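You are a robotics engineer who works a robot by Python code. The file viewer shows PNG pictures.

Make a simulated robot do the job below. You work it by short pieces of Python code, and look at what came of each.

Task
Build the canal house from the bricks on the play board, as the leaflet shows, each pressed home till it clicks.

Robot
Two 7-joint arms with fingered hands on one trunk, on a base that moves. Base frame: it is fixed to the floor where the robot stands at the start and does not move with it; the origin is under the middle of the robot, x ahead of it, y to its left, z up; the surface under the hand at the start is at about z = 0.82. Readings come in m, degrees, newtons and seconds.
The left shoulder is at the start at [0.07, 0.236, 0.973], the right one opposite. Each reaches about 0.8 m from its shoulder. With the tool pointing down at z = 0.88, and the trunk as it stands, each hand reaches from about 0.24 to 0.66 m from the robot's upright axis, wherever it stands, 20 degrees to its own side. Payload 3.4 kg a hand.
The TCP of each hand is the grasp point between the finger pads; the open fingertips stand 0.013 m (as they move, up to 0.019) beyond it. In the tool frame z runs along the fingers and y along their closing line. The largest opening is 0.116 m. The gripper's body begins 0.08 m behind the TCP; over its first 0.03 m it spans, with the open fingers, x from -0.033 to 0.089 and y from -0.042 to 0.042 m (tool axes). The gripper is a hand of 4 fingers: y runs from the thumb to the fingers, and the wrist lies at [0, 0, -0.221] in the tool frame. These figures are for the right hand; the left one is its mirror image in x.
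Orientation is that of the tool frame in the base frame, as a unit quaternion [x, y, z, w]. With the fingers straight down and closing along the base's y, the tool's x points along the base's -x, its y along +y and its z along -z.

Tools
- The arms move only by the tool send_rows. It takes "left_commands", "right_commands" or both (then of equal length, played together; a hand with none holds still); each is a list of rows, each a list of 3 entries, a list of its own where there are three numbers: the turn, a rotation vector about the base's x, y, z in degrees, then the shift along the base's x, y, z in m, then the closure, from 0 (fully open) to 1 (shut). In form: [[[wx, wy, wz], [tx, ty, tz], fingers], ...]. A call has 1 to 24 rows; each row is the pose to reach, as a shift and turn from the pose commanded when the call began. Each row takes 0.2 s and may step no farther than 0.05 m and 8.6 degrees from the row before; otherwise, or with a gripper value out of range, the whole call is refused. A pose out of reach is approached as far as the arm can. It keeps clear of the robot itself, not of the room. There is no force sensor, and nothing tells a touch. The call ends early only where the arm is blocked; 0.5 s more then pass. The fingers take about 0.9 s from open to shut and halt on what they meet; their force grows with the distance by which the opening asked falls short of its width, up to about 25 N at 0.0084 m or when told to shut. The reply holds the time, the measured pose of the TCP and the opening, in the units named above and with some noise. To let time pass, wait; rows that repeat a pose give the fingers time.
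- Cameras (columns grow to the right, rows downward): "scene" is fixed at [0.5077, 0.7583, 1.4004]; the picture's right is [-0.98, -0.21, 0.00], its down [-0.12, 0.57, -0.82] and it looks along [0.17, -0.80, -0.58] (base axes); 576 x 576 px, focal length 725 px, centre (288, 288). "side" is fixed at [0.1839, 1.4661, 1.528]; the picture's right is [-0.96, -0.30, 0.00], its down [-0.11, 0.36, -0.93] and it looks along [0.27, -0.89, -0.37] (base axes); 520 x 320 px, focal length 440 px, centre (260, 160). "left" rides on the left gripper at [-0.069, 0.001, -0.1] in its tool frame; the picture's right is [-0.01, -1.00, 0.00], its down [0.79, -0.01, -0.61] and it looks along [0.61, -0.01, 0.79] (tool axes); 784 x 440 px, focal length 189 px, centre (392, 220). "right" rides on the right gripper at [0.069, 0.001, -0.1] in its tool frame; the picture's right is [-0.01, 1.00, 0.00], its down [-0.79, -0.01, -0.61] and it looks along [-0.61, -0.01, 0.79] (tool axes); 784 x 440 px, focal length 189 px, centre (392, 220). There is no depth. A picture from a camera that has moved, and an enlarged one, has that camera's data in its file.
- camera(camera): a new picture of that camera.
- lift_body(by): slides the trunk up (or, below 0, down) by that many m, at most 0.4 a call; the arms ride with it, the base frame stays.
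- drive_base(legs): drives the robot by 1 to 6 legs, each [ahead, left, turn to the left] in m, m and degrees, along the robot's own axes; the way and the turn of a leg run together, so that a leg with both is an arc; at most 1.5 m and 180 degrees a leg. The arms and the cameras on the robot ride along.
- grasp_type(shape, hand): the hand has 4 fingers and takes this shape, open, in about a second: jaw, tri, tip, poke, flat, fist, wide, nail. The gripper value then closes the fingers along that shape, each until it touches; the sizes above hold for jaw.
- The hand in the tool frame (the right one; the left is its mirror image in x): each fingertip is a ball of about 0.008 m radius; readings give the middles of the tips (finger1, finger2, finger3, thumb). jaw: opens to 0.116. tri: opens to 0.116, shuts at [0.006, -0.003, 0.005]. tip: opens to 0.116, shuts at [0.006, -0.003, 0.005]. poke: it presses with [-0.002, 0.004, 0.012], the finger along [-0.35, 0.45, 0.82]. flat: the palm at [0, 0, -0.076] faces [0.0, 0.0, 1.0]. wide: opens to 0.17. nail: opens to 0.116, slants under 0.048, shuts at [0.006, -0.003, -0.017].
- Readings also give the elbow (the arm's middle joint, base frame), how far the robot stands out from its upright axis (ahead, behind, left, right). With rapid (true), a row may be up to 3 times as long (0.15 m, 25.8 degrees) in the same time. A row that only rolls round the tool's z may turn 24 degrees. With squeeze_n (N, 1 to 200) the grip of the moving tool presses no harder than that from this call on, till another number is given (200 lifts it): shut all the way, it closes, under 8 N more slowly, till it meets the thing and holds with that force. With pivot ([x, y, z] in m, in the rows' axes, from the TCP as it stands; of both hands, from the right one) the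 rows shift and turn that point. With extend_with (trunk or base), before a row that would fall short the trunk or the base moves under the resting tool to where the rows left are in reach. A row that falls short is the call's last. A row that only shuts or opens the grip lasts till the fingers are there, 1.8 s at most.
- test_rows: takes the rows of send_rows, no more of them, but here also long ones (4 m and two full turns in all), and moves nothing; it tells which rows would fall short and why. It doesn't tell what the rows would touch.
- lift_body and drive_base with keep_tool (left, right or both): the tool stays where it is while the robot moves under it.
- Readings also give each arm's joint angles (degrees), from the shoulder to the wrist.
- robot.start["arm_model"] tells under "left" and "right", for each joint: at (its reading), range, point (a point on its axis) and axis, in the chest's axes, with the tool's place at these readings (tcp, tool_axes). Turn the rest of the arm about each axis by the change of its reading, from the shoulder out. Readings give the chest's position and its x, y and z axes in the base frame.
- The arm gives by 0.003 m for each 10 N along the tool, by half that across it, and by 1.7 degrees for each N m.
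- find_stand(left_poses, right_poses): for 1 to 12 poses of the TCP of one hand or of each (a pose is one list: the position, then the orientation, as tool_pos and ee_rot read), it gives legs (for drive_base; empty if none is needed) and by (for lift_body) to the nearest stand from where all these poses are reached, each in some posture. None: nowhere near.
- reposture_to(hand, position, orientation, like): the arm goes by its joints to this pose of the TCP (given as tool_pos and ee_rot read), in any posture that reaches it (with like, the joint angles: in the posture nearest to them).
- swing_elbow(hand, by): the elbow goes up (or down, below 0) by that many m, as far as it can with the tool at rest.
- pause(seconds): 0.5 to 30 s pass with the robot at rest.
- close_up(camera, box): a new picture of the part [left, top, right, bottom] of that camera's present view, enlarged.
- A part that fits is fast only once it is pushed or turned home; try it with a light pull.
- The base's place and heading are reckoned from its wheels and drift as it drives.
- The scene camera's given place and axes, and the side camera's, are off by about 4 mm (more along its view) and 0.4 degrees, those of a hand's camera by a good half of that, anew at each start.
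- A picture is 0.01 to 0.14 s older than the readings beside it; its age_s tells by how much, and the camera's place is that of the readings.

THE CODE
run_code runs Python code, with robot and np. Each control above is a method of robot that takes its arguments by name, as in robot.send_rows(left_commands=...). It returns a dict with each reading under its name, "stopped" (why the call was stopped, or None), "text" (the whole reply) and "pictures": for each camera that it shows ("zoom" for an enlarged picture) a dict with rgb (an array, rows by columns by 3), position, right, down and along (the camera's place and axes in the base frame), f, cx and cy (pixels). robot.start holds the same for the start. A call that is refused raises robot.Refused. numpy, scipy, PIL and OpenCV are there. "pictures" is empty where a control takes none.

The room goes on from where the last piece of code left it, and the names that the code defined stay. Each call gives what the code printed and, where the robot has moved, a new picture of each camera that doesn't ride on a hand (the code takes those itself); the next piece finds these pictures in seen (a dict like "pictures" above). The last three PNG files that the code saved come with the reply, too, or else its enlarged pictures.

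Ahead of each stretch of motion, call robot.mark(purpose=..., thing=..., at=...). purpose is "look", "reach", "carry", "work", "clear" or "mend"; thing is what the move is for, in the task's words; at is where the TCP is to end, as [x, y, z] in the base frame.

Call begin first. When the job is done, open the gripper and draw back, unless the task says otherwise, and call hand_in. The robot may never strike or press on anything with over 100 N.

Request:
begin()

```text
The code runs in /workdir/runs/start0.
time: 0.0
left_tool_pos: [0.4074, 0.2537, 1.1511]
left_ee_rot: [0.0, 1.0, 0.0, -0.001]
left_opening: 0.1159
left_shape: jaw
left_fingertips: [[-0.018, 0.0658, 0.0049], [0.0191, 0.0662, 0.0043], [0.019, -0.0658, 0.0052], [-0.0193, -0.0662, 0.0051]]
left_joint angles: [167.5, 22.1, -146.7, 63.1, 151.9, -115.2, 108.3]
left_elbow: [0.1495, 0.322, 1.2243]
right_tool_pos: [0.5121, -0.1646, 1.0535]
right_ee_rot: [0.001, 1.0, 0.0, 0.0]
right_opening: 0.1159
right_shape: jaw
right_fingertips: [[0.0191, 0.0662, 0.0048], [-0.0191, 0.0656, 0.0046], [-0.0194, -0.0656, 0.0059], [0.019, -0.0661, 0.0046]]
right_joint angles: [128.3, 21.0, -97.7, 55.0, -63.2, 115.2, 127.5]
right_elbow: [0.2802, -0.3071, 1.1358]
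trunk travel left (down, up): [-0.48, 0.46]
robot x, y, heading: [0.0025, -0.0022, 0.3]
stands out: [0.563, 0.263, 0.397, 0.376]
chest position: [0.0026, -0.0, 0.9737]
chest axes: [[1.0, 0.0, -0.0026], [0.0, 1.0, -0.0002], [0.0026, 0.0002, 1.0]]
at 0 s; pictures: scene, side
```

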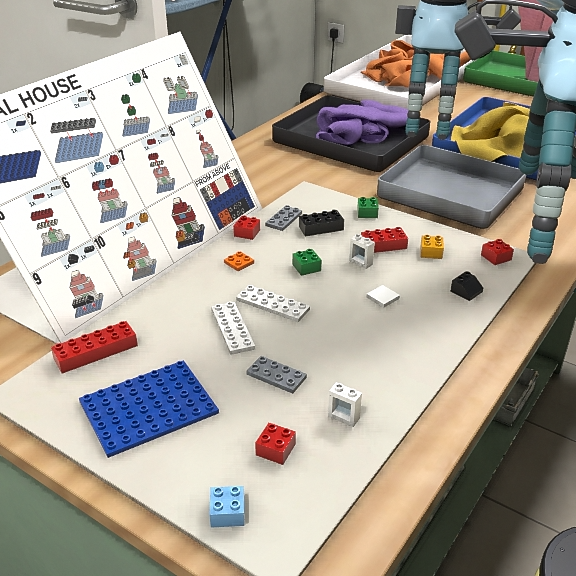

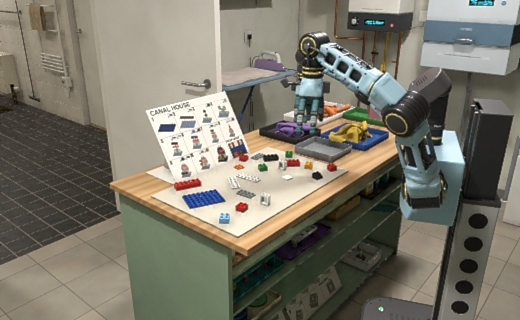

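```python
from PIL import Image
print(robot.start.keys())
print(robot.start['arm_model'])
def save(p,name,scale=1):
    im=Image.fromarray(np.asarray(p['rgb']).astype(np.uint8))
    if scale!=1: im=im.resize((int(im.width*scale),int(im.height*scale)),Image.LANCZOS)
    im.save(name)
r=robot.close_up(camera='scene',box=[0,20,280,350])
print(r['text'])
p=r['pictures']['zoom']
print(p['rgb'].shape,{k:v for k,v in p.items() if k!='rgb'})
save(p,'a.png')
for c in ['left','right']:
    r=robot.camera(camera=c)
    save(r['pictures'][c],c+'.png')
```

```text
dict_keys(['stopped', 'text', 'time', 'left_tool_pos', 'left_ee_rot', 'left_opening', 'left_shape', 'left_fingertips', 'left_joint angles', 'left_elbow', 'right_tool_pos', 'right_ee_rot', 'right_opening', 'right_shape', 'right_fingertips', 'right_joint angles', 'right_elbow', 'trunk travel left (down, up)', 'robot x, y, heading', 'stands out', 'chest position', 'chest axes', 'pictures', 'arm_model'])
{'left': {'at': [167.5, 22.09, -146.67, 63.13, 151.87, -115.17, 108.33], 'range': [[-66.0, 170.0], [-23.0, 147.0], [-147.0, 147.0], [2.0, 144.0], [-164.0, 164.0], [-115.0, 115.0], [-172.0, 172.0]], 'point': [[0.0675, 0.169, 0.0003], [0.0675, 0.2359, 0.0003], [0.0837, 0.2667, 0.0746], [0.1464, 0.3241, 0.2486], [0.2235, 0.3127, 0.3131], [0.4004, 0.254, 0.4018], [0.4007, 0.254, 0.3468]], 'axis': [[0.0, -1.0, -0.0002], [-0.9769, 0.0, 0.2139], [-0.1982, -0.3759, -0.9052], [0.4695, 0.7742, -0.4243], [-0.8571, 0.2842, -0.4297], [-0.3141, -0.9494, -0.0015], [-0.0051, 0.0, 1.0]], 'slides': [False, False, False, False, False, False, False], 'tcp': [0.4015, 0.254, 0.1804], 'tool_axes': [[-1.0, -0.0004, -0.0051], [-0.0004, 1.0, 0.0], [0.0051, 0.0, -1.0]]}, 'right': {'at': [128.34, 21.04, -97.75, 54.97, -63.25, 115.17, 127.51], 'range': [[-66.0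, 170.0], [-23.0, 147.0], [-147.0, 147.0], [2.0, 144.0], [-164.0, 164.0], [-115.0, 115.0], [-172.0, 172.0]], 'point': [[0.0675, -0.1694, 0.0002], [0.0675, -0.2363, 0.0002], [0.1274, -0.2658, 0.0479], [0.2777, -0.308, 0.1624], [0.3584, -0.2781, 0.2157], [0.5062, -0.1644, 0.3041], [0.5064, -0.1644, 0.2491]], 'axis': [[0.0, -1.0, -0.0002], [0.6223, 0.0002, -0.7828], [0.7306, -0.3591, 0.5808], [-0.5788, 0.1257, 0.8058], [0.716, 0.5512, 0.4283], [-0.609, 0.7931, -0.0025], [0.0042, 0.0, -1.0]], 'slides': [False, False, False, False, False, False, False], 'tcp': [0.5071, -0.1644, 0.0827], 'tool_axes': [[-1.0, -0.0002, -0.0042], [-0.0002, 1.0, 0.0], [0.0042, 0.0, -1.0]]}}
1.75 times; it has an f, cx and cy of its own
(576, 576, 3) {'position': array([0.5077, 0.7583, 1.4004]), 'right': array([-0.9776, -0.2105,  0.    ]), 'down': array([-0.1219,  0.5662, -0.8152]), 'along': array([ 0.1716, -0.7969, -0.5792]), 'f': 1265.8, 'cx': 502.7, 'cy': 467.8, 'age_s': 0.015}
at 0 s; pictures: a.png, left.png, right.png
```

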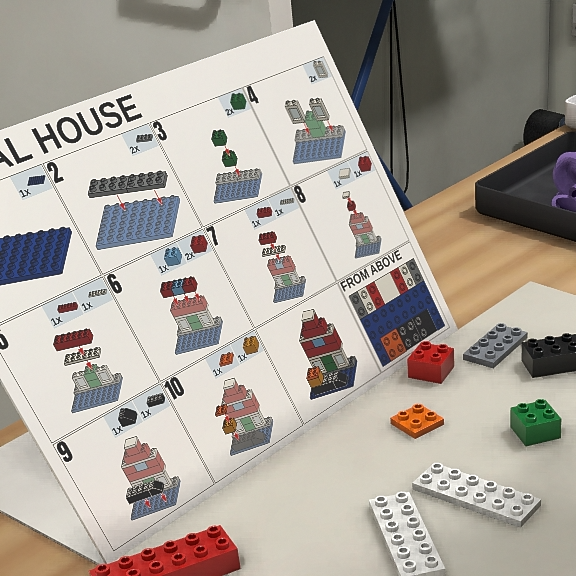

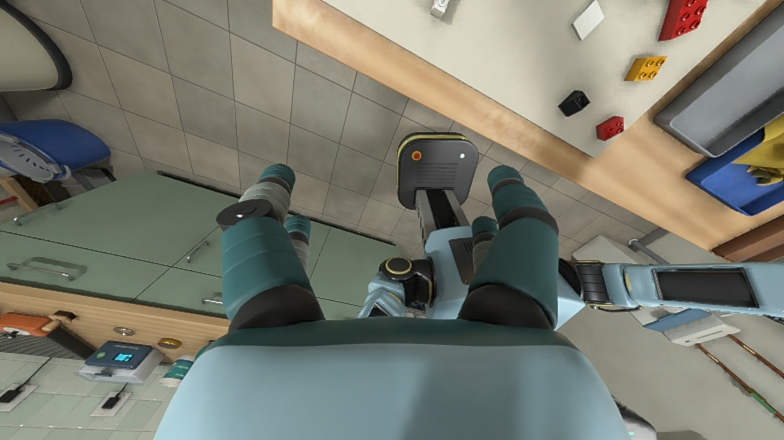

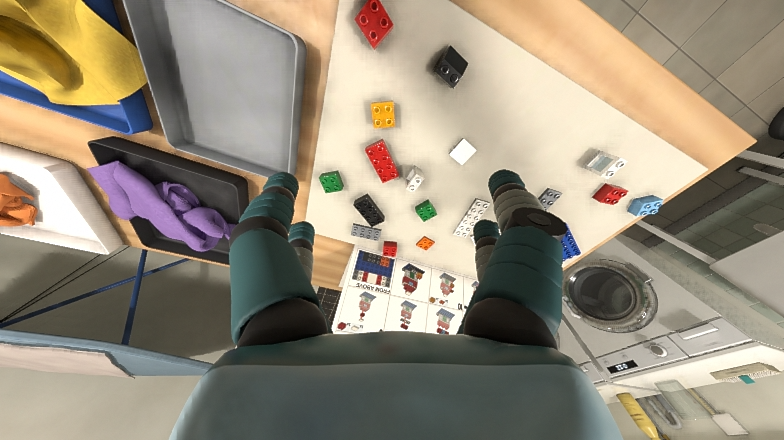

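```python
def zoom(cam,box,name=None):
    r=robot.close_up(camera=cam,box=box)
    p=r['pictures']['zoom']
    if name: save(p,name)
    return p
z1=zoom('scene',[0,90,110,200],'a.png')
z2=zoom('scene',[100,60,196,156],'b.png')
z3=zoom('scene',[10,185,106,281],'c.png')
```

```text
at 0 s; pictures: a.png, b.png, c.png
```

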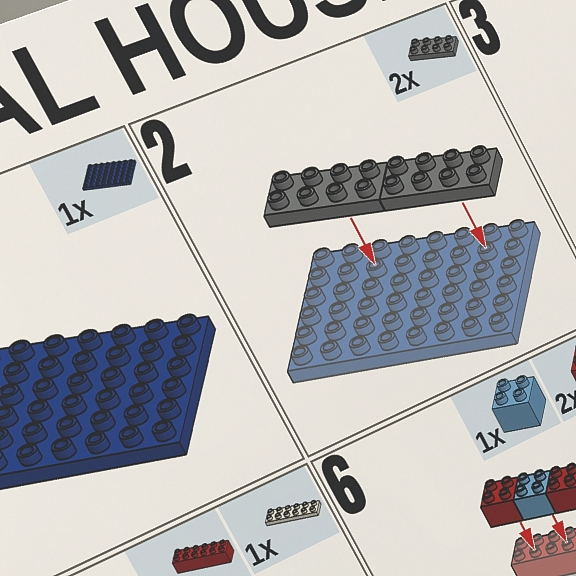

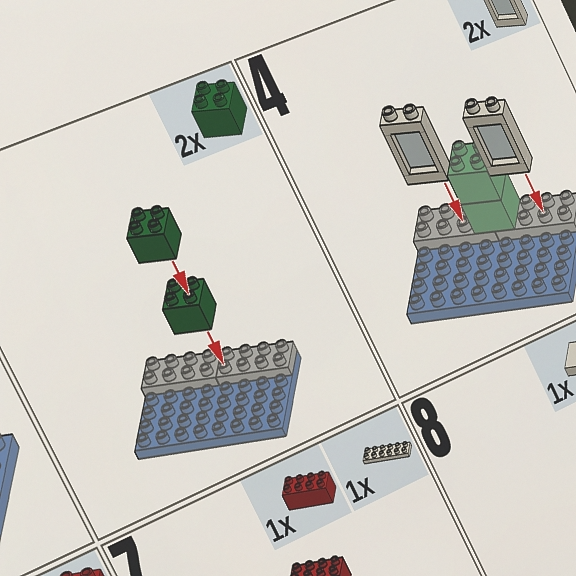

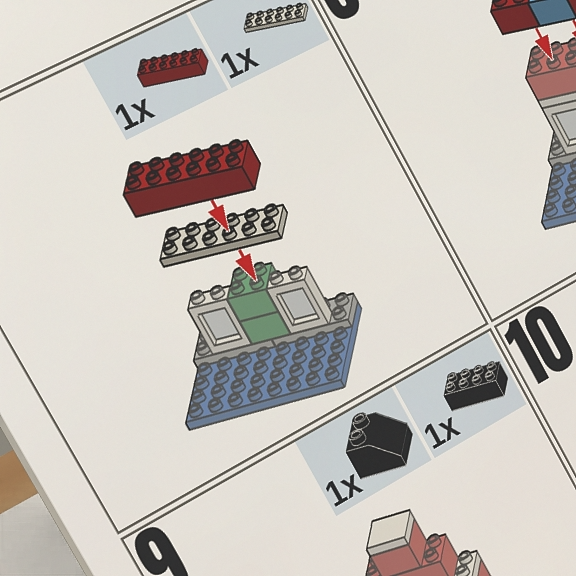

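```python
import cv2
def mosaic(cam,x0,y0,nx,ny,step=96):
    out=None
    for j in range(ny):
        for i in range(nx):
            p=zoom(cam,[x0+i*step,y0+j*step,x0+(i+1)*step,y0+(j+1)*step])
            h,w=p['rgb'].shape[:2]
            if out is None: out=np.zeros((ny*h,nx*w,3),np.uint8); p0=dict(p)
            out[j*h:(j+1)*h,i*w:(i+1)*w]=p['rgb']
    p0['rgb']=out
    return p0
M=mosaic('scene',0,0,6,6)
print({k:v for k,v in M.items() if k!='rgb'},M['rgb'].shape)
Image.fromarray(M['rgb']).save('mosaic0.png')
Image.fromarray(M['rgb'][:2200,:1700]).resize((850,1100),Image.LANCZOS).save('a.png')
```

```text
{'position': array([0.5077, 0.7583, 1.4004]), 'right': array([-0.9776, -0.2105,  0.    ]), 'down': array([-0.1219,  0.5662, -0.8152]), 'along': array([ 0.1716, -0.7969, -0.5792]), 'f': 4351.3, 'cx': 1728.0, 'cy': 1728.0, 'age_s': 0.015} (3456, 3456, 3)
at 0 s; pictures: a.png
```

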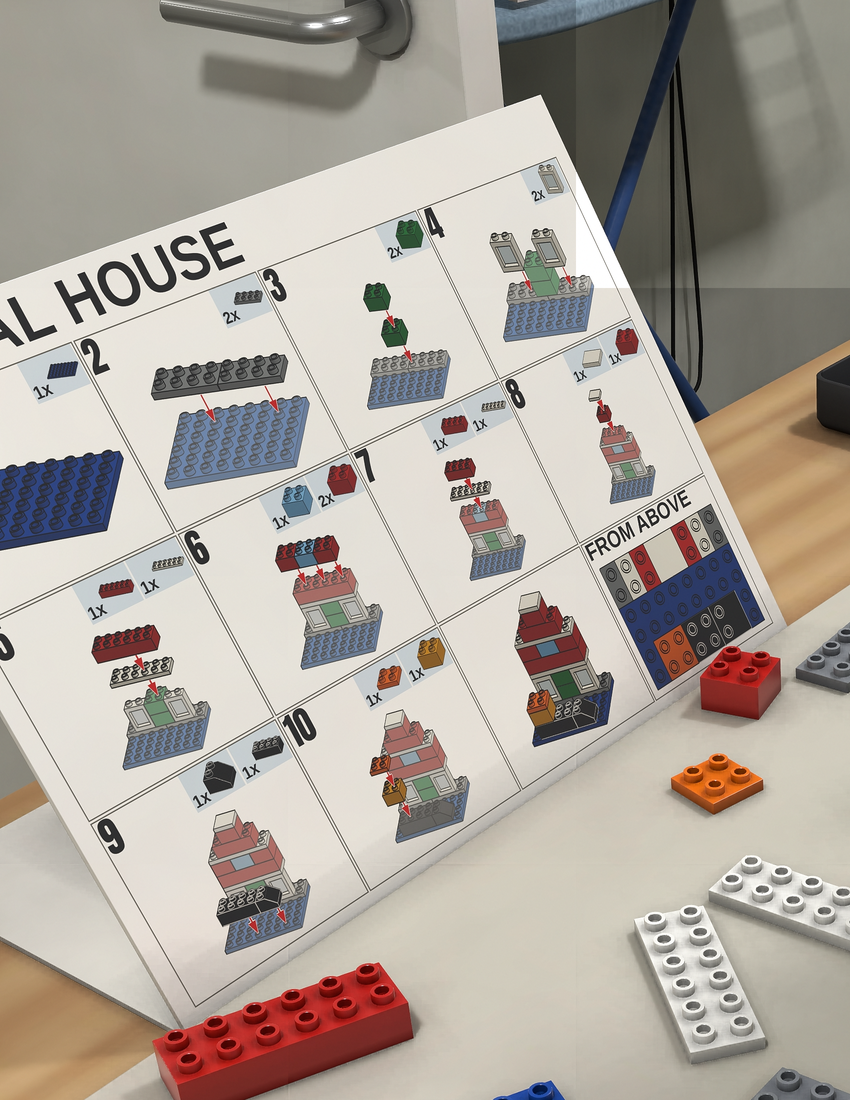

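```python
# grid corners in a.png (x2 for mosaic): col1 row0 (75,341); col4 row0 (556,157); col4 row3 (773,623); col0 row3 (195,1007)
src=np.float32([[75,341],[556,157],[773,623],[195,1007]])*2
W=800;H=800
dst=np.float32([[W,0],[4*W,0],[4*W,3*H],[0,3*H]])
Hm=cv2.getPerspectiveTransform(src,dst)
L=cv2.warpPerspective(M['rgb'],Hm,(4*W,3*H),flags=cv2.INTER_CUBIC)
Image.fromarray(L[0:800,800:2400]).save('a.png')
Image.fromarray(np.hstack([L[0:800,2400:3200],L[800:1600,0:800]])).save('b.png')
Image.fromarray(L[800:1600,800:2400]).save('c.png')
```

```text
at 0 s; pictures: a.png, b.png, c.png
```

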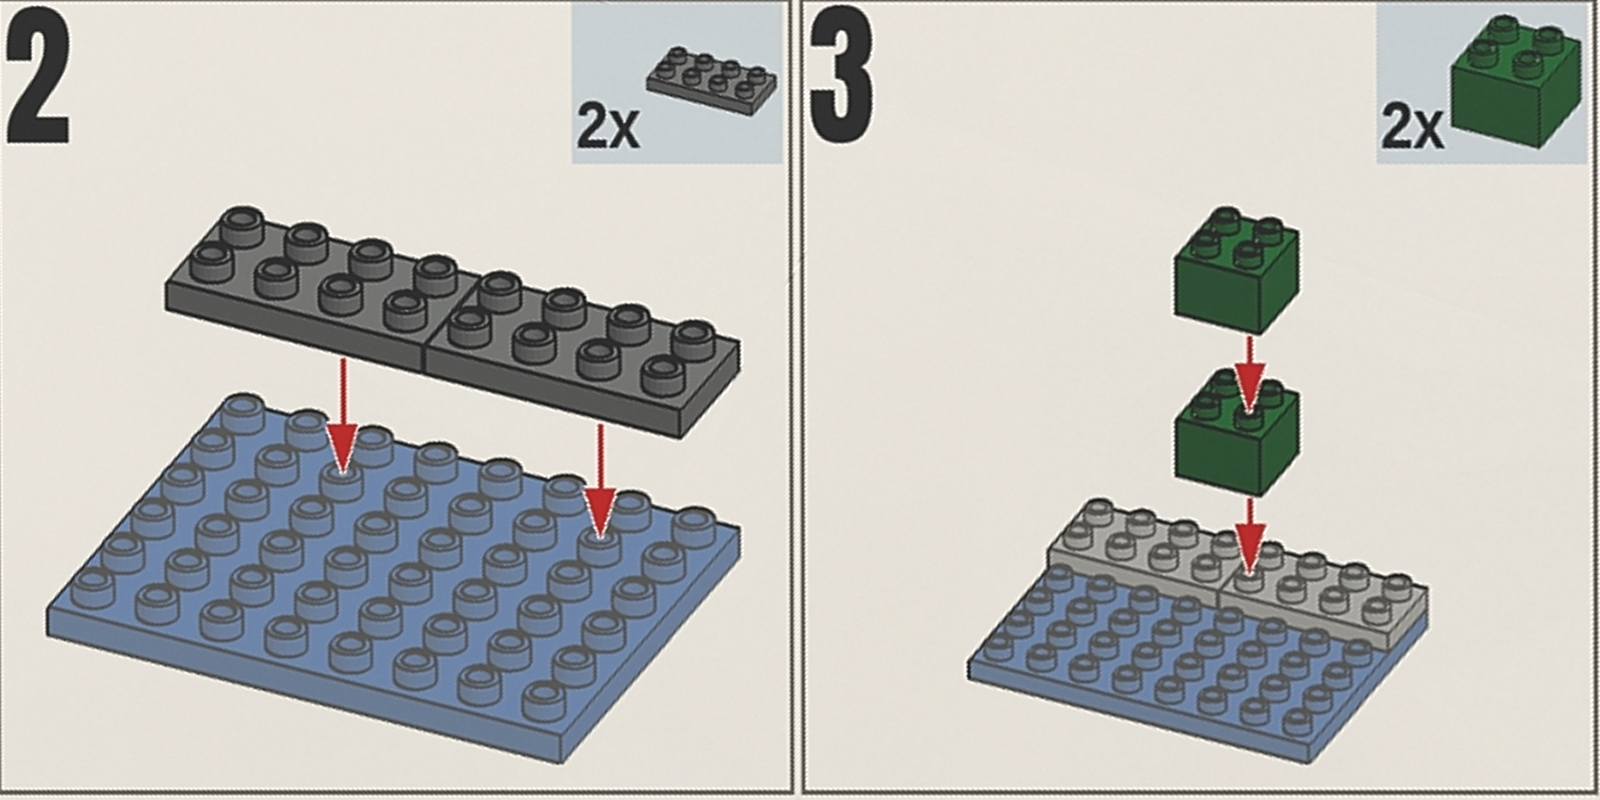

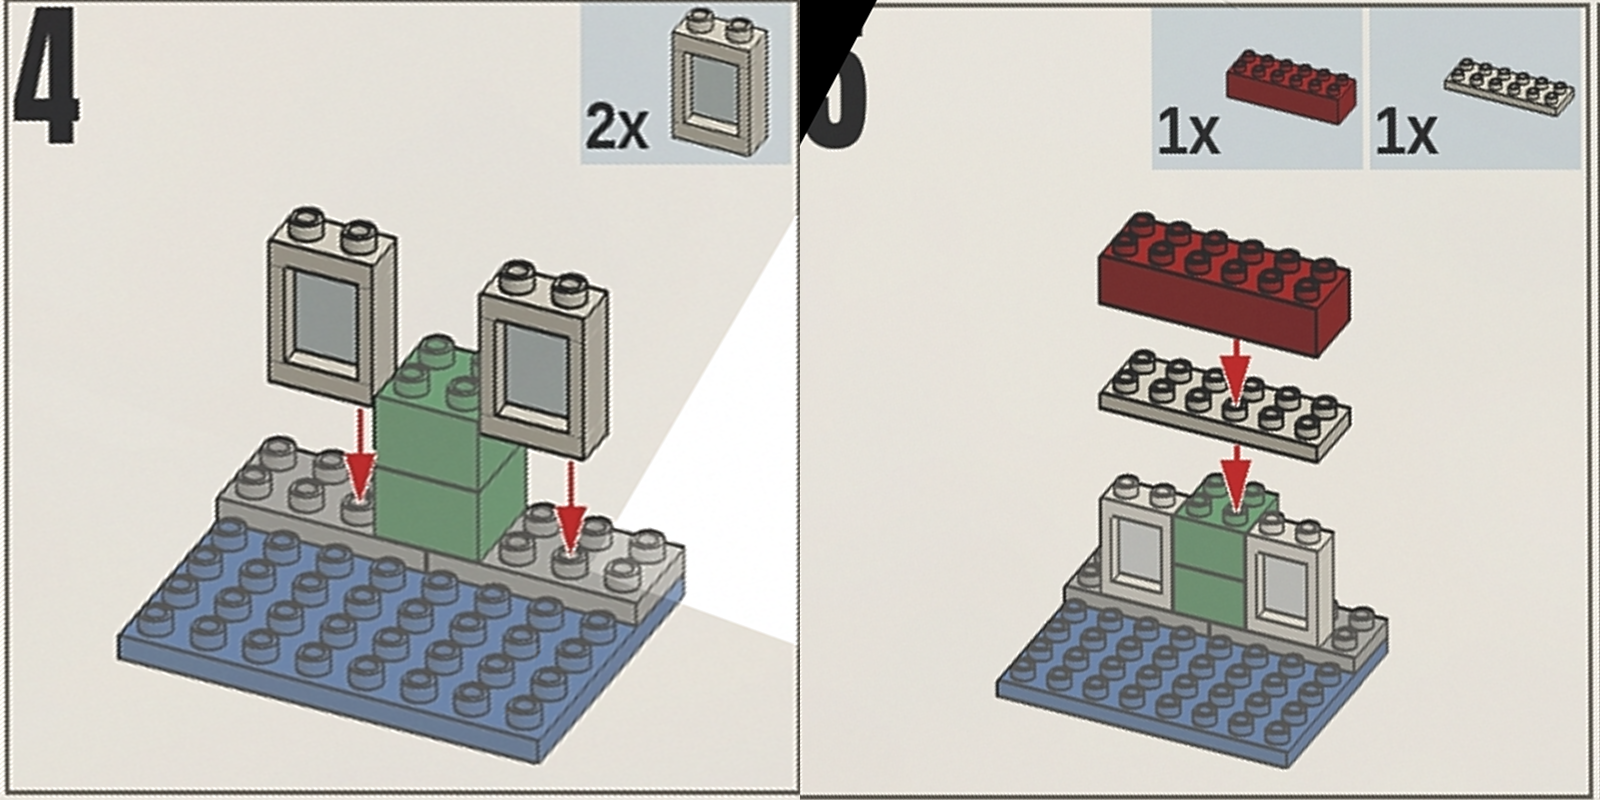

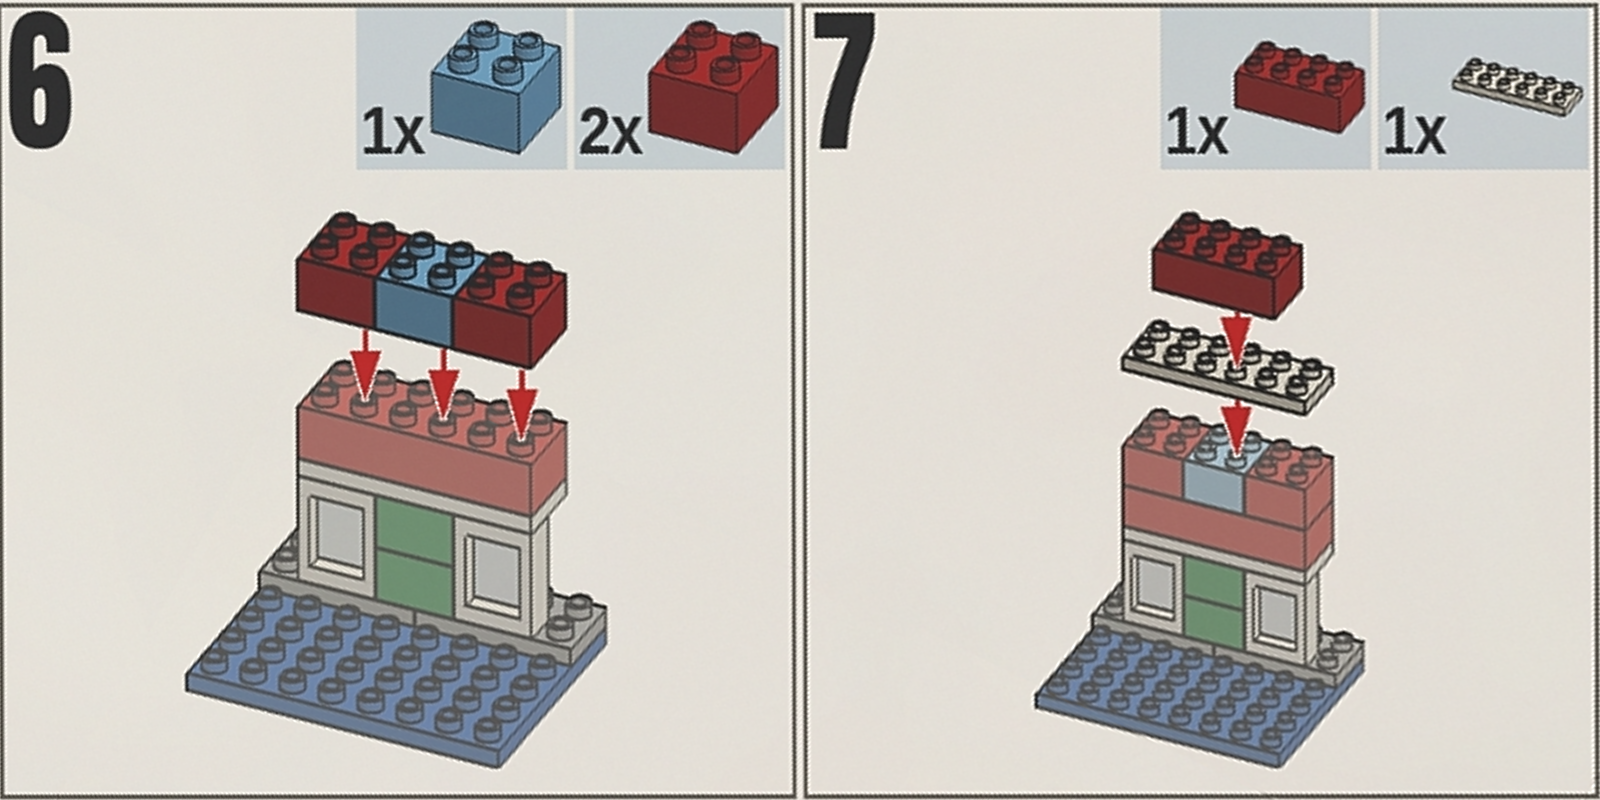

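```python
Image.fromarray(np.hstack([L[800:1600,2400:3200],L[1600:2400,0:800]])).save('a.png')
Image.fromarray(L[1600:2400,800:2400]).save('b.png')
Image.fromarray(L[1600:2400,2400:3200]).save('c.png')
```

```text
at 0 s; pictures: a.png, b.png, c.png
```

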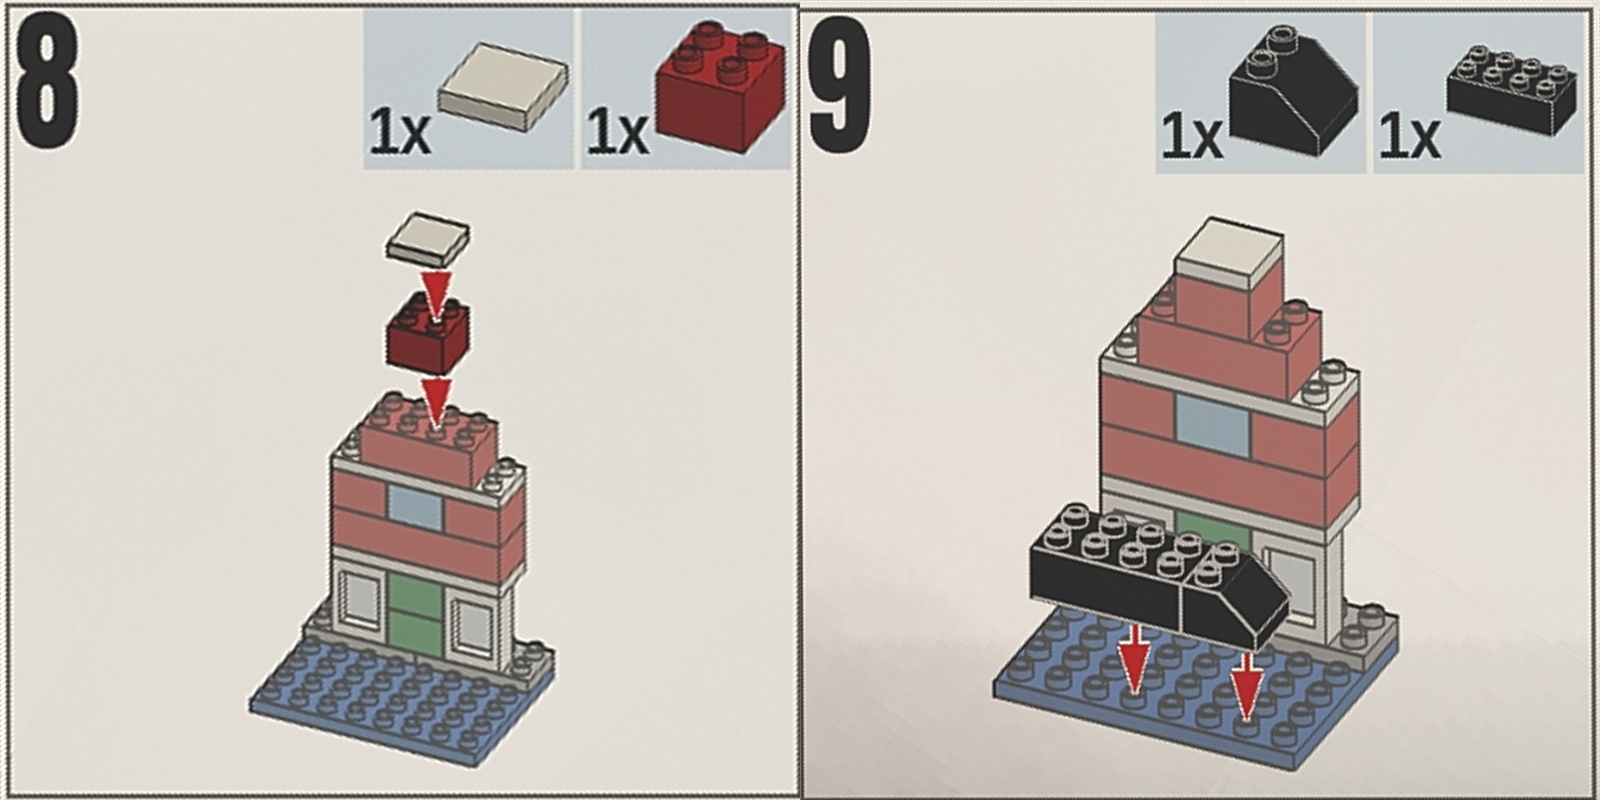

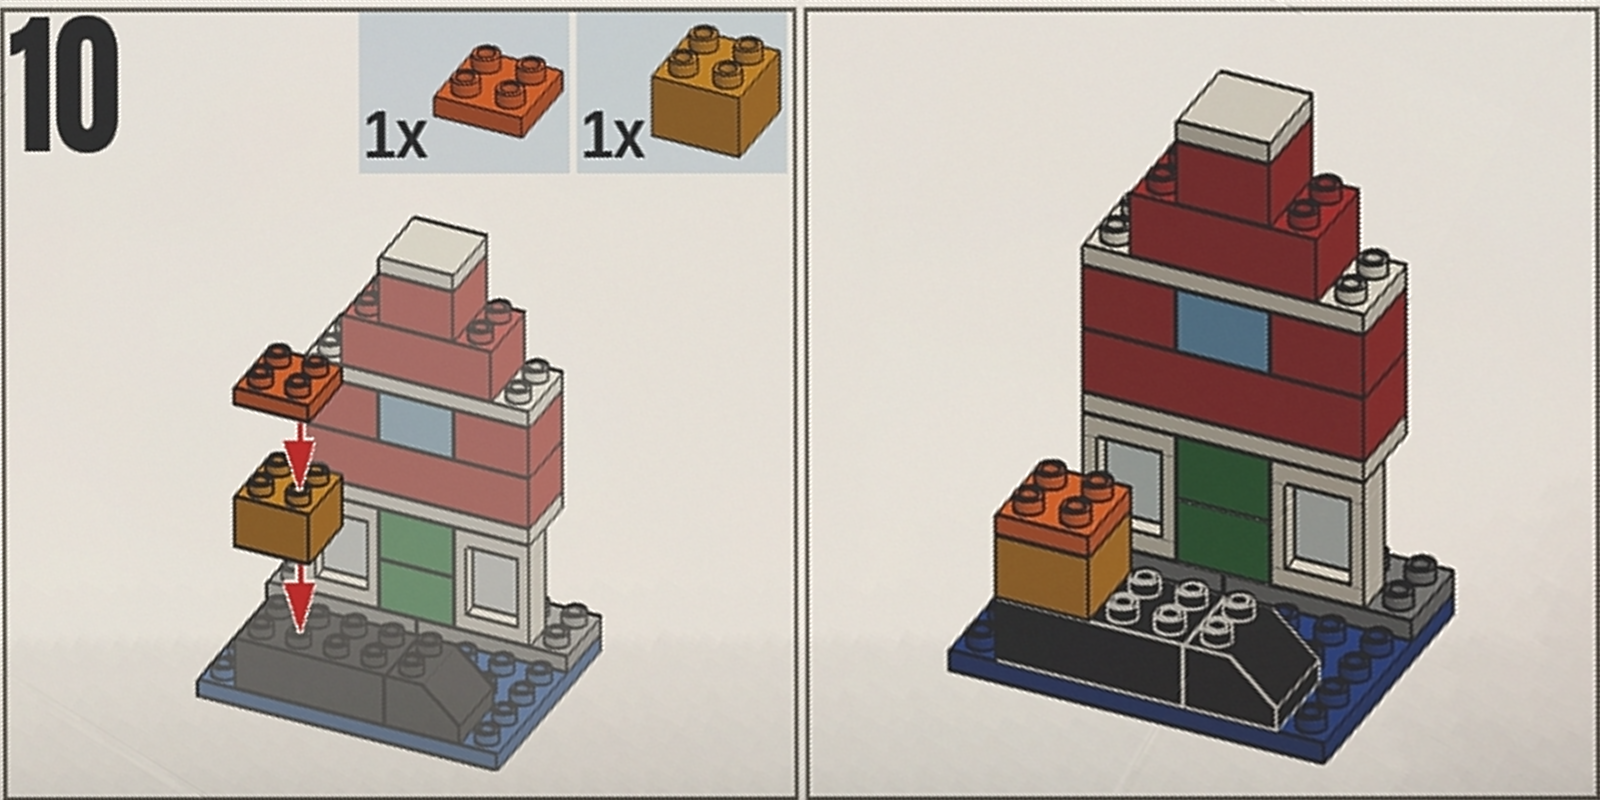

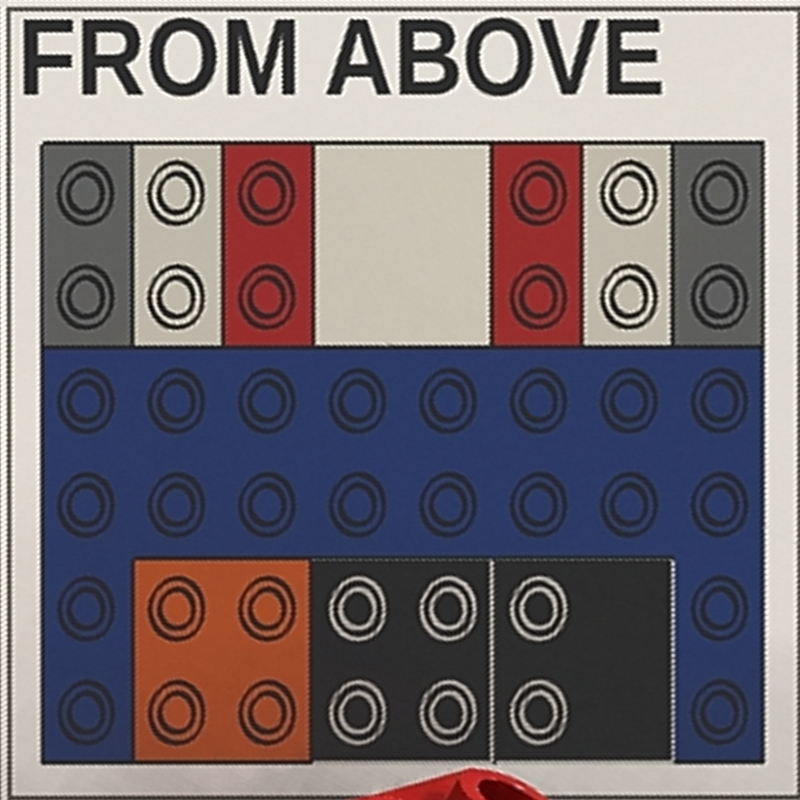

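```python
R_=M['rgb']
Image.fromarray(R_[1100:1900,1250:2450]).save('a.png')
Image.fromarray(R_[1100:1950,2000:3200]).save('b.png')
Image.fromarray(R_[1650:3250,250:2350]).resize((1575,1200),Image.LANCZOS).save('c.png')
```

```text
at 0 s; pictures: a.png, b.png, c.png
```

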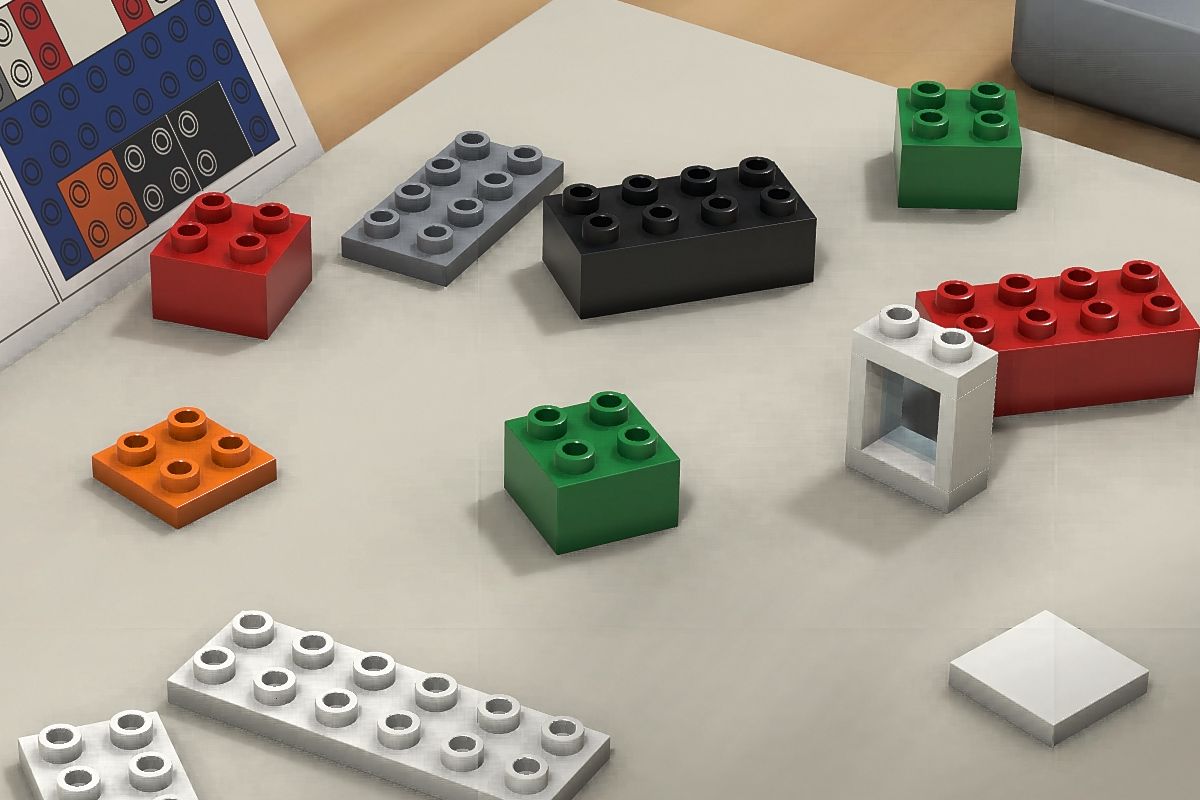

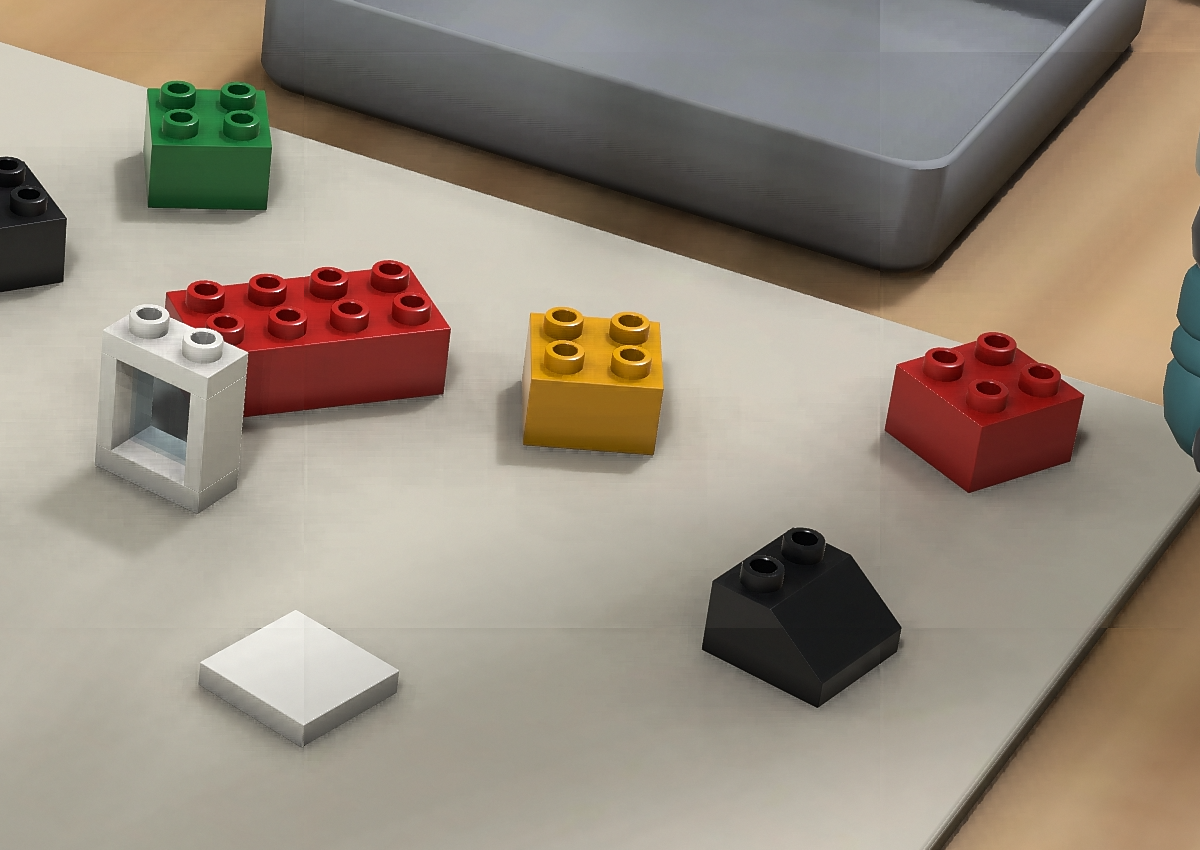

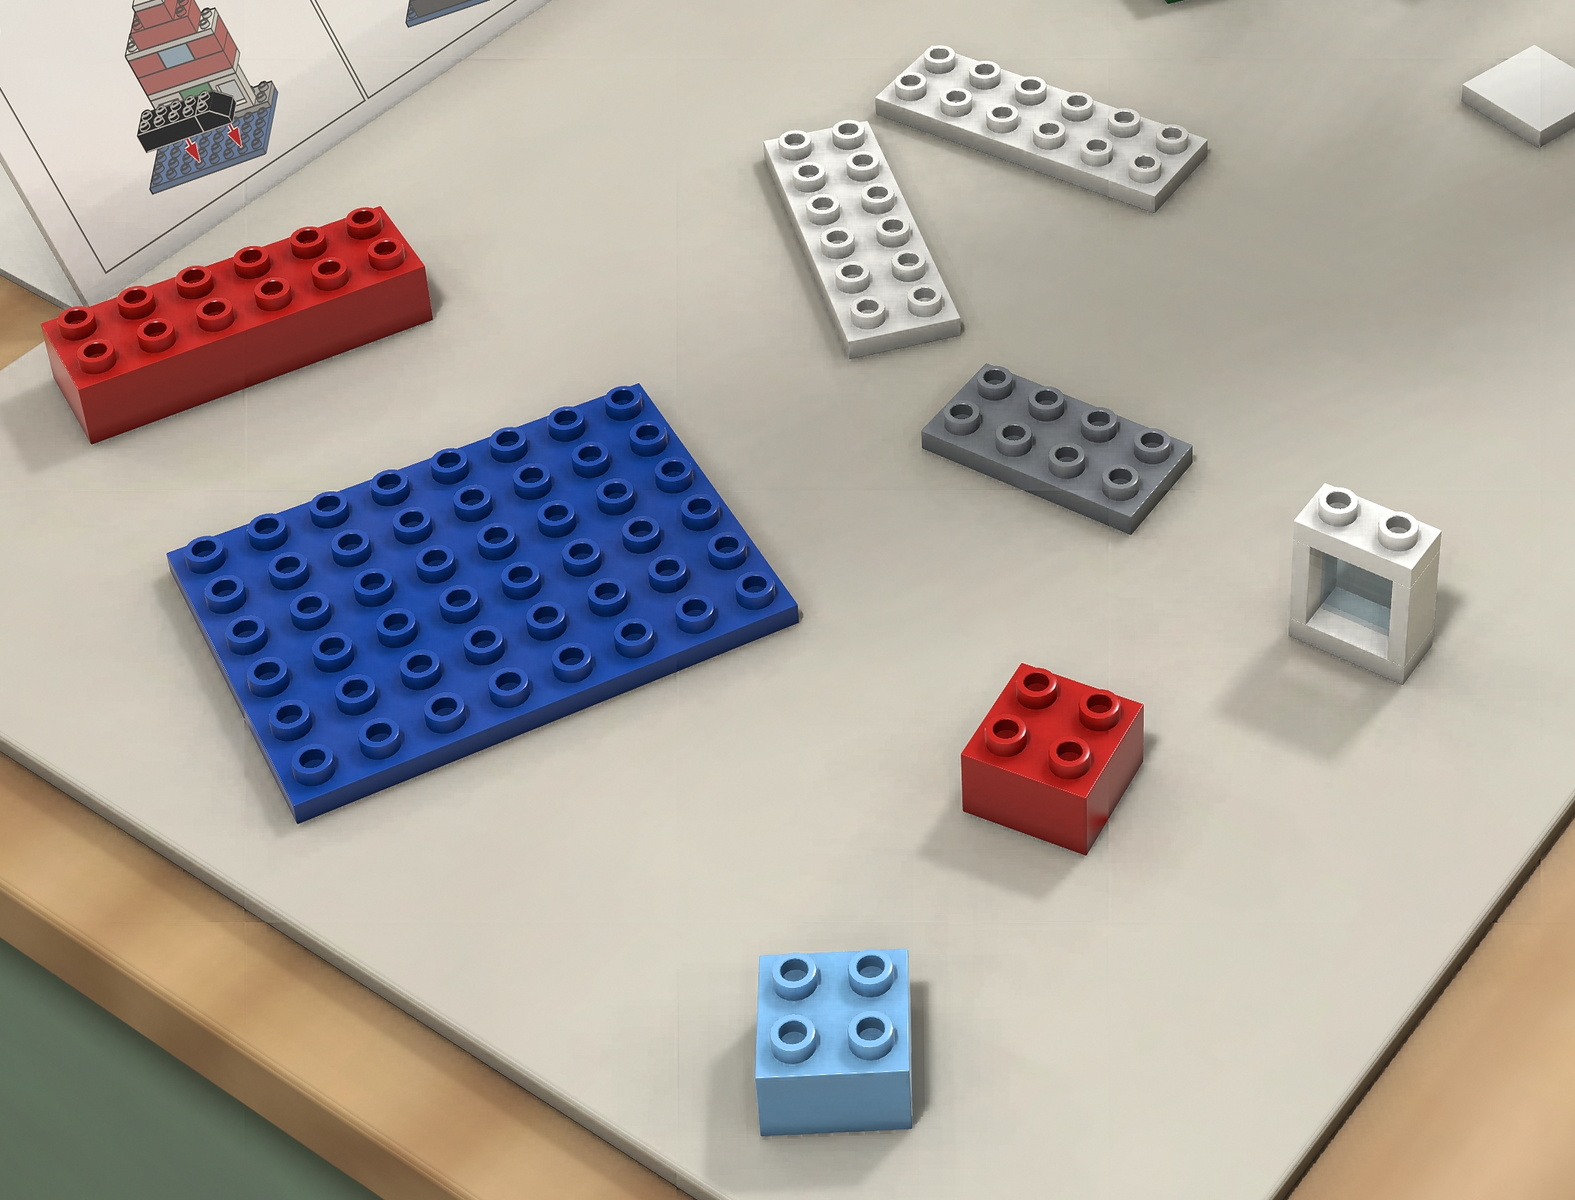

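```python
from scipy.spatial.transform import Rotation as Rot
from scipy.optimize import least_squares
from scipy import ndimage as ndi
np.set_printoptions(precision=4,suppress=True,linewidth=160)
def camR(p):
    R=np.array([p['right'],p['down'],p['along']],float).T
    u,s,vt=np.linalg.svd(R); return u@vt
def proj(p,X):
    Xc=(np.atleast_2d(X)-p['position'])@camR(p)
    return np.stack([p['f']*Xc[:,0]/Xc[:,2]+p['cx'],p['f']*Xc[:,1]/Xc[:,2]+p['cy']],1)
def back(p,uv,z):
    uv=np.atleast_2d(uv).astype(float)
    d=np.c_[(uv[:,0]-p['cx'])/p['f'],(uv[:,1]-p['cy'])/p['f'],np.ones(len(uv))]@camR(p).T
    t=(z-p['position'][2])/d[:,2]
    return p['position']+d*t[:,None]
C=lambda l:np.array(l)/0.75+[250,1650]
A=lambda l:np.array(l)+[1250,1100.]
B=lambda l:np.array(l)+[2000,1100.]
PH=0.0064
corn={
'base':(C([(167,553),(640,384),(798,606),(297,806)]),8,6,1),
'red6':(C([(41,324),(381,207),(425,267),(79,385)]),6,2,3),
'whiteA':(C([(868,121),(960,320),(850,343),(764,142)]),6,2,1),
'whiteB':(C([(925,47),(1208,145),(1155,196),(876,97)]),6,2,1),
'grayA':(C([(986,364),(1193,445),(1131,517),(922,431)]),4,2,1),
'winA':(C([(1325,484),(1441,530),(1410,568),(1294,520)]),2,1,6),
'redA':(C([(961,755),(1022,663),(1143,705),(1087,797)]),2,2,3),
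'lblue':(C([(759,956),(908,949),(911,1071),(756,1077)]),2,2,3),
'redB':(A([(150,255),(199,199),(312,216),(267,276)]),2,2,3),
'grayB':(A([(342,237),(466,140),(564,161),(446,265)]),4,2,1),
'black4':(A([(543,198),(775,163),(817,218),(582,255)]),4,2,3),
'greenB':(A([(897,88),(1016,90),(1022,148),(898,146)]),2,2,3),
'greenA':(A([(504,421),(622,397),(680,460),(557,487)]),2,2,3),
'orange':(A([(92,455),(190,413),(276,459),(177,508)]),2,2,1),
'winB':(A([(893,307),(998,352),(958,378),(853,331)]),2,1,6),
'tile':(A([(949,664),(1046,610),(1149,671),(1054,725)]),2,2,1),
'red4':(B([(166,292),(408,264),(451,328),(203,356)]),4,2,3),
'yellow':(B([(529,313),(660,322),(663,388),(530,379)]),2,2,3),
'redC':(B([(895,362),(995,337),(1084,393),(980,423)]),2,2,3),
'slope':(B([(713,580),(768,607),(850,554),(797,530)]),2,2,3),
}
Z0=0.822
init={}
for k,(uv,nx,ny,h) in corn.items():
    X=back(M,uv,Z0+h*PH)
    e1=(X[1]-X[0]+X[2]-X[3])/2; e2=(X[3]-X[0]+X[2]-X[1])/2
    c=X.mean(0); yaw=np.arctan2(e1[1],e1[0])
    if k=='slope': c=c+e1/2
    init[k]=np.array([c[0],c[1],yaw])
    print(k,c,np.round(np.degrees(yaw),1),np.linalg.norm(e1).round(4),np.linalg.norm(e2).round(4))
```

```text
base [0.7821 0.2212 0.8284] -137.7 0.1273 0.0957
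red6 [0.8797 0.145  0.8412] -136.5 0.0951 0.0304
whiteA [0.7287 0.0665 0.8284] 120.9 0.0957 0.0312
whiteB [0.6908 0.0062 0.8284] 161.9 0.0969 0.029
grayA [0.6544 0.1407 0.8284] 161.6 0.0633 0.0312
winA [0.5672 0.1897 0.8604] 161.0 0.031 0.0151
redA [0.6298 0.2513 0.8412] -102.6 0.0311 0.0313
lblue [0.6571 0.3384 0.8412] -164.8 0.0318 0.0312
redB [ 0.7707 -0.166   0.8412] -97.9 0.031 0.0311
grayB [ 0.724  -0.2179  0.8284] -108.7 0.0618 0.0296
black4 [ 0.6619 -0.204   0.8412] -150.9 0.0634 0.0302
greenB [ 0.5979 -0.2669  0.8412] -169.8 0.0322 0.0319
greenA [ 0.6634 -0.0913  0.8412] -146.8 0.0307 0.0307
orange [ 0.761  -0.0826  0.8284] -126.4 0.0301 0.0307
winB [ 0.589  -0.121   0.8604] 150.3 0.031 0.0153
tile [ 0.5488 -0.0409  0.8284] -126.8 0.0314 0.0312
red4 [ 0.5619 -0.1742  0.8412] -155.7 0.0635 0.0312
yellow [ 0.4913 -0.17    0.8412] -175.4 0.0318 0.0308
redC [ 0.3979 -0.1768  0.8412] -143.5 0.0302 0.0303
slope [ 0.439  -0.0806  0.8412] 147.3 0.0144 0.0307
at 0 s; pictures: none, as the robot has not moved
```

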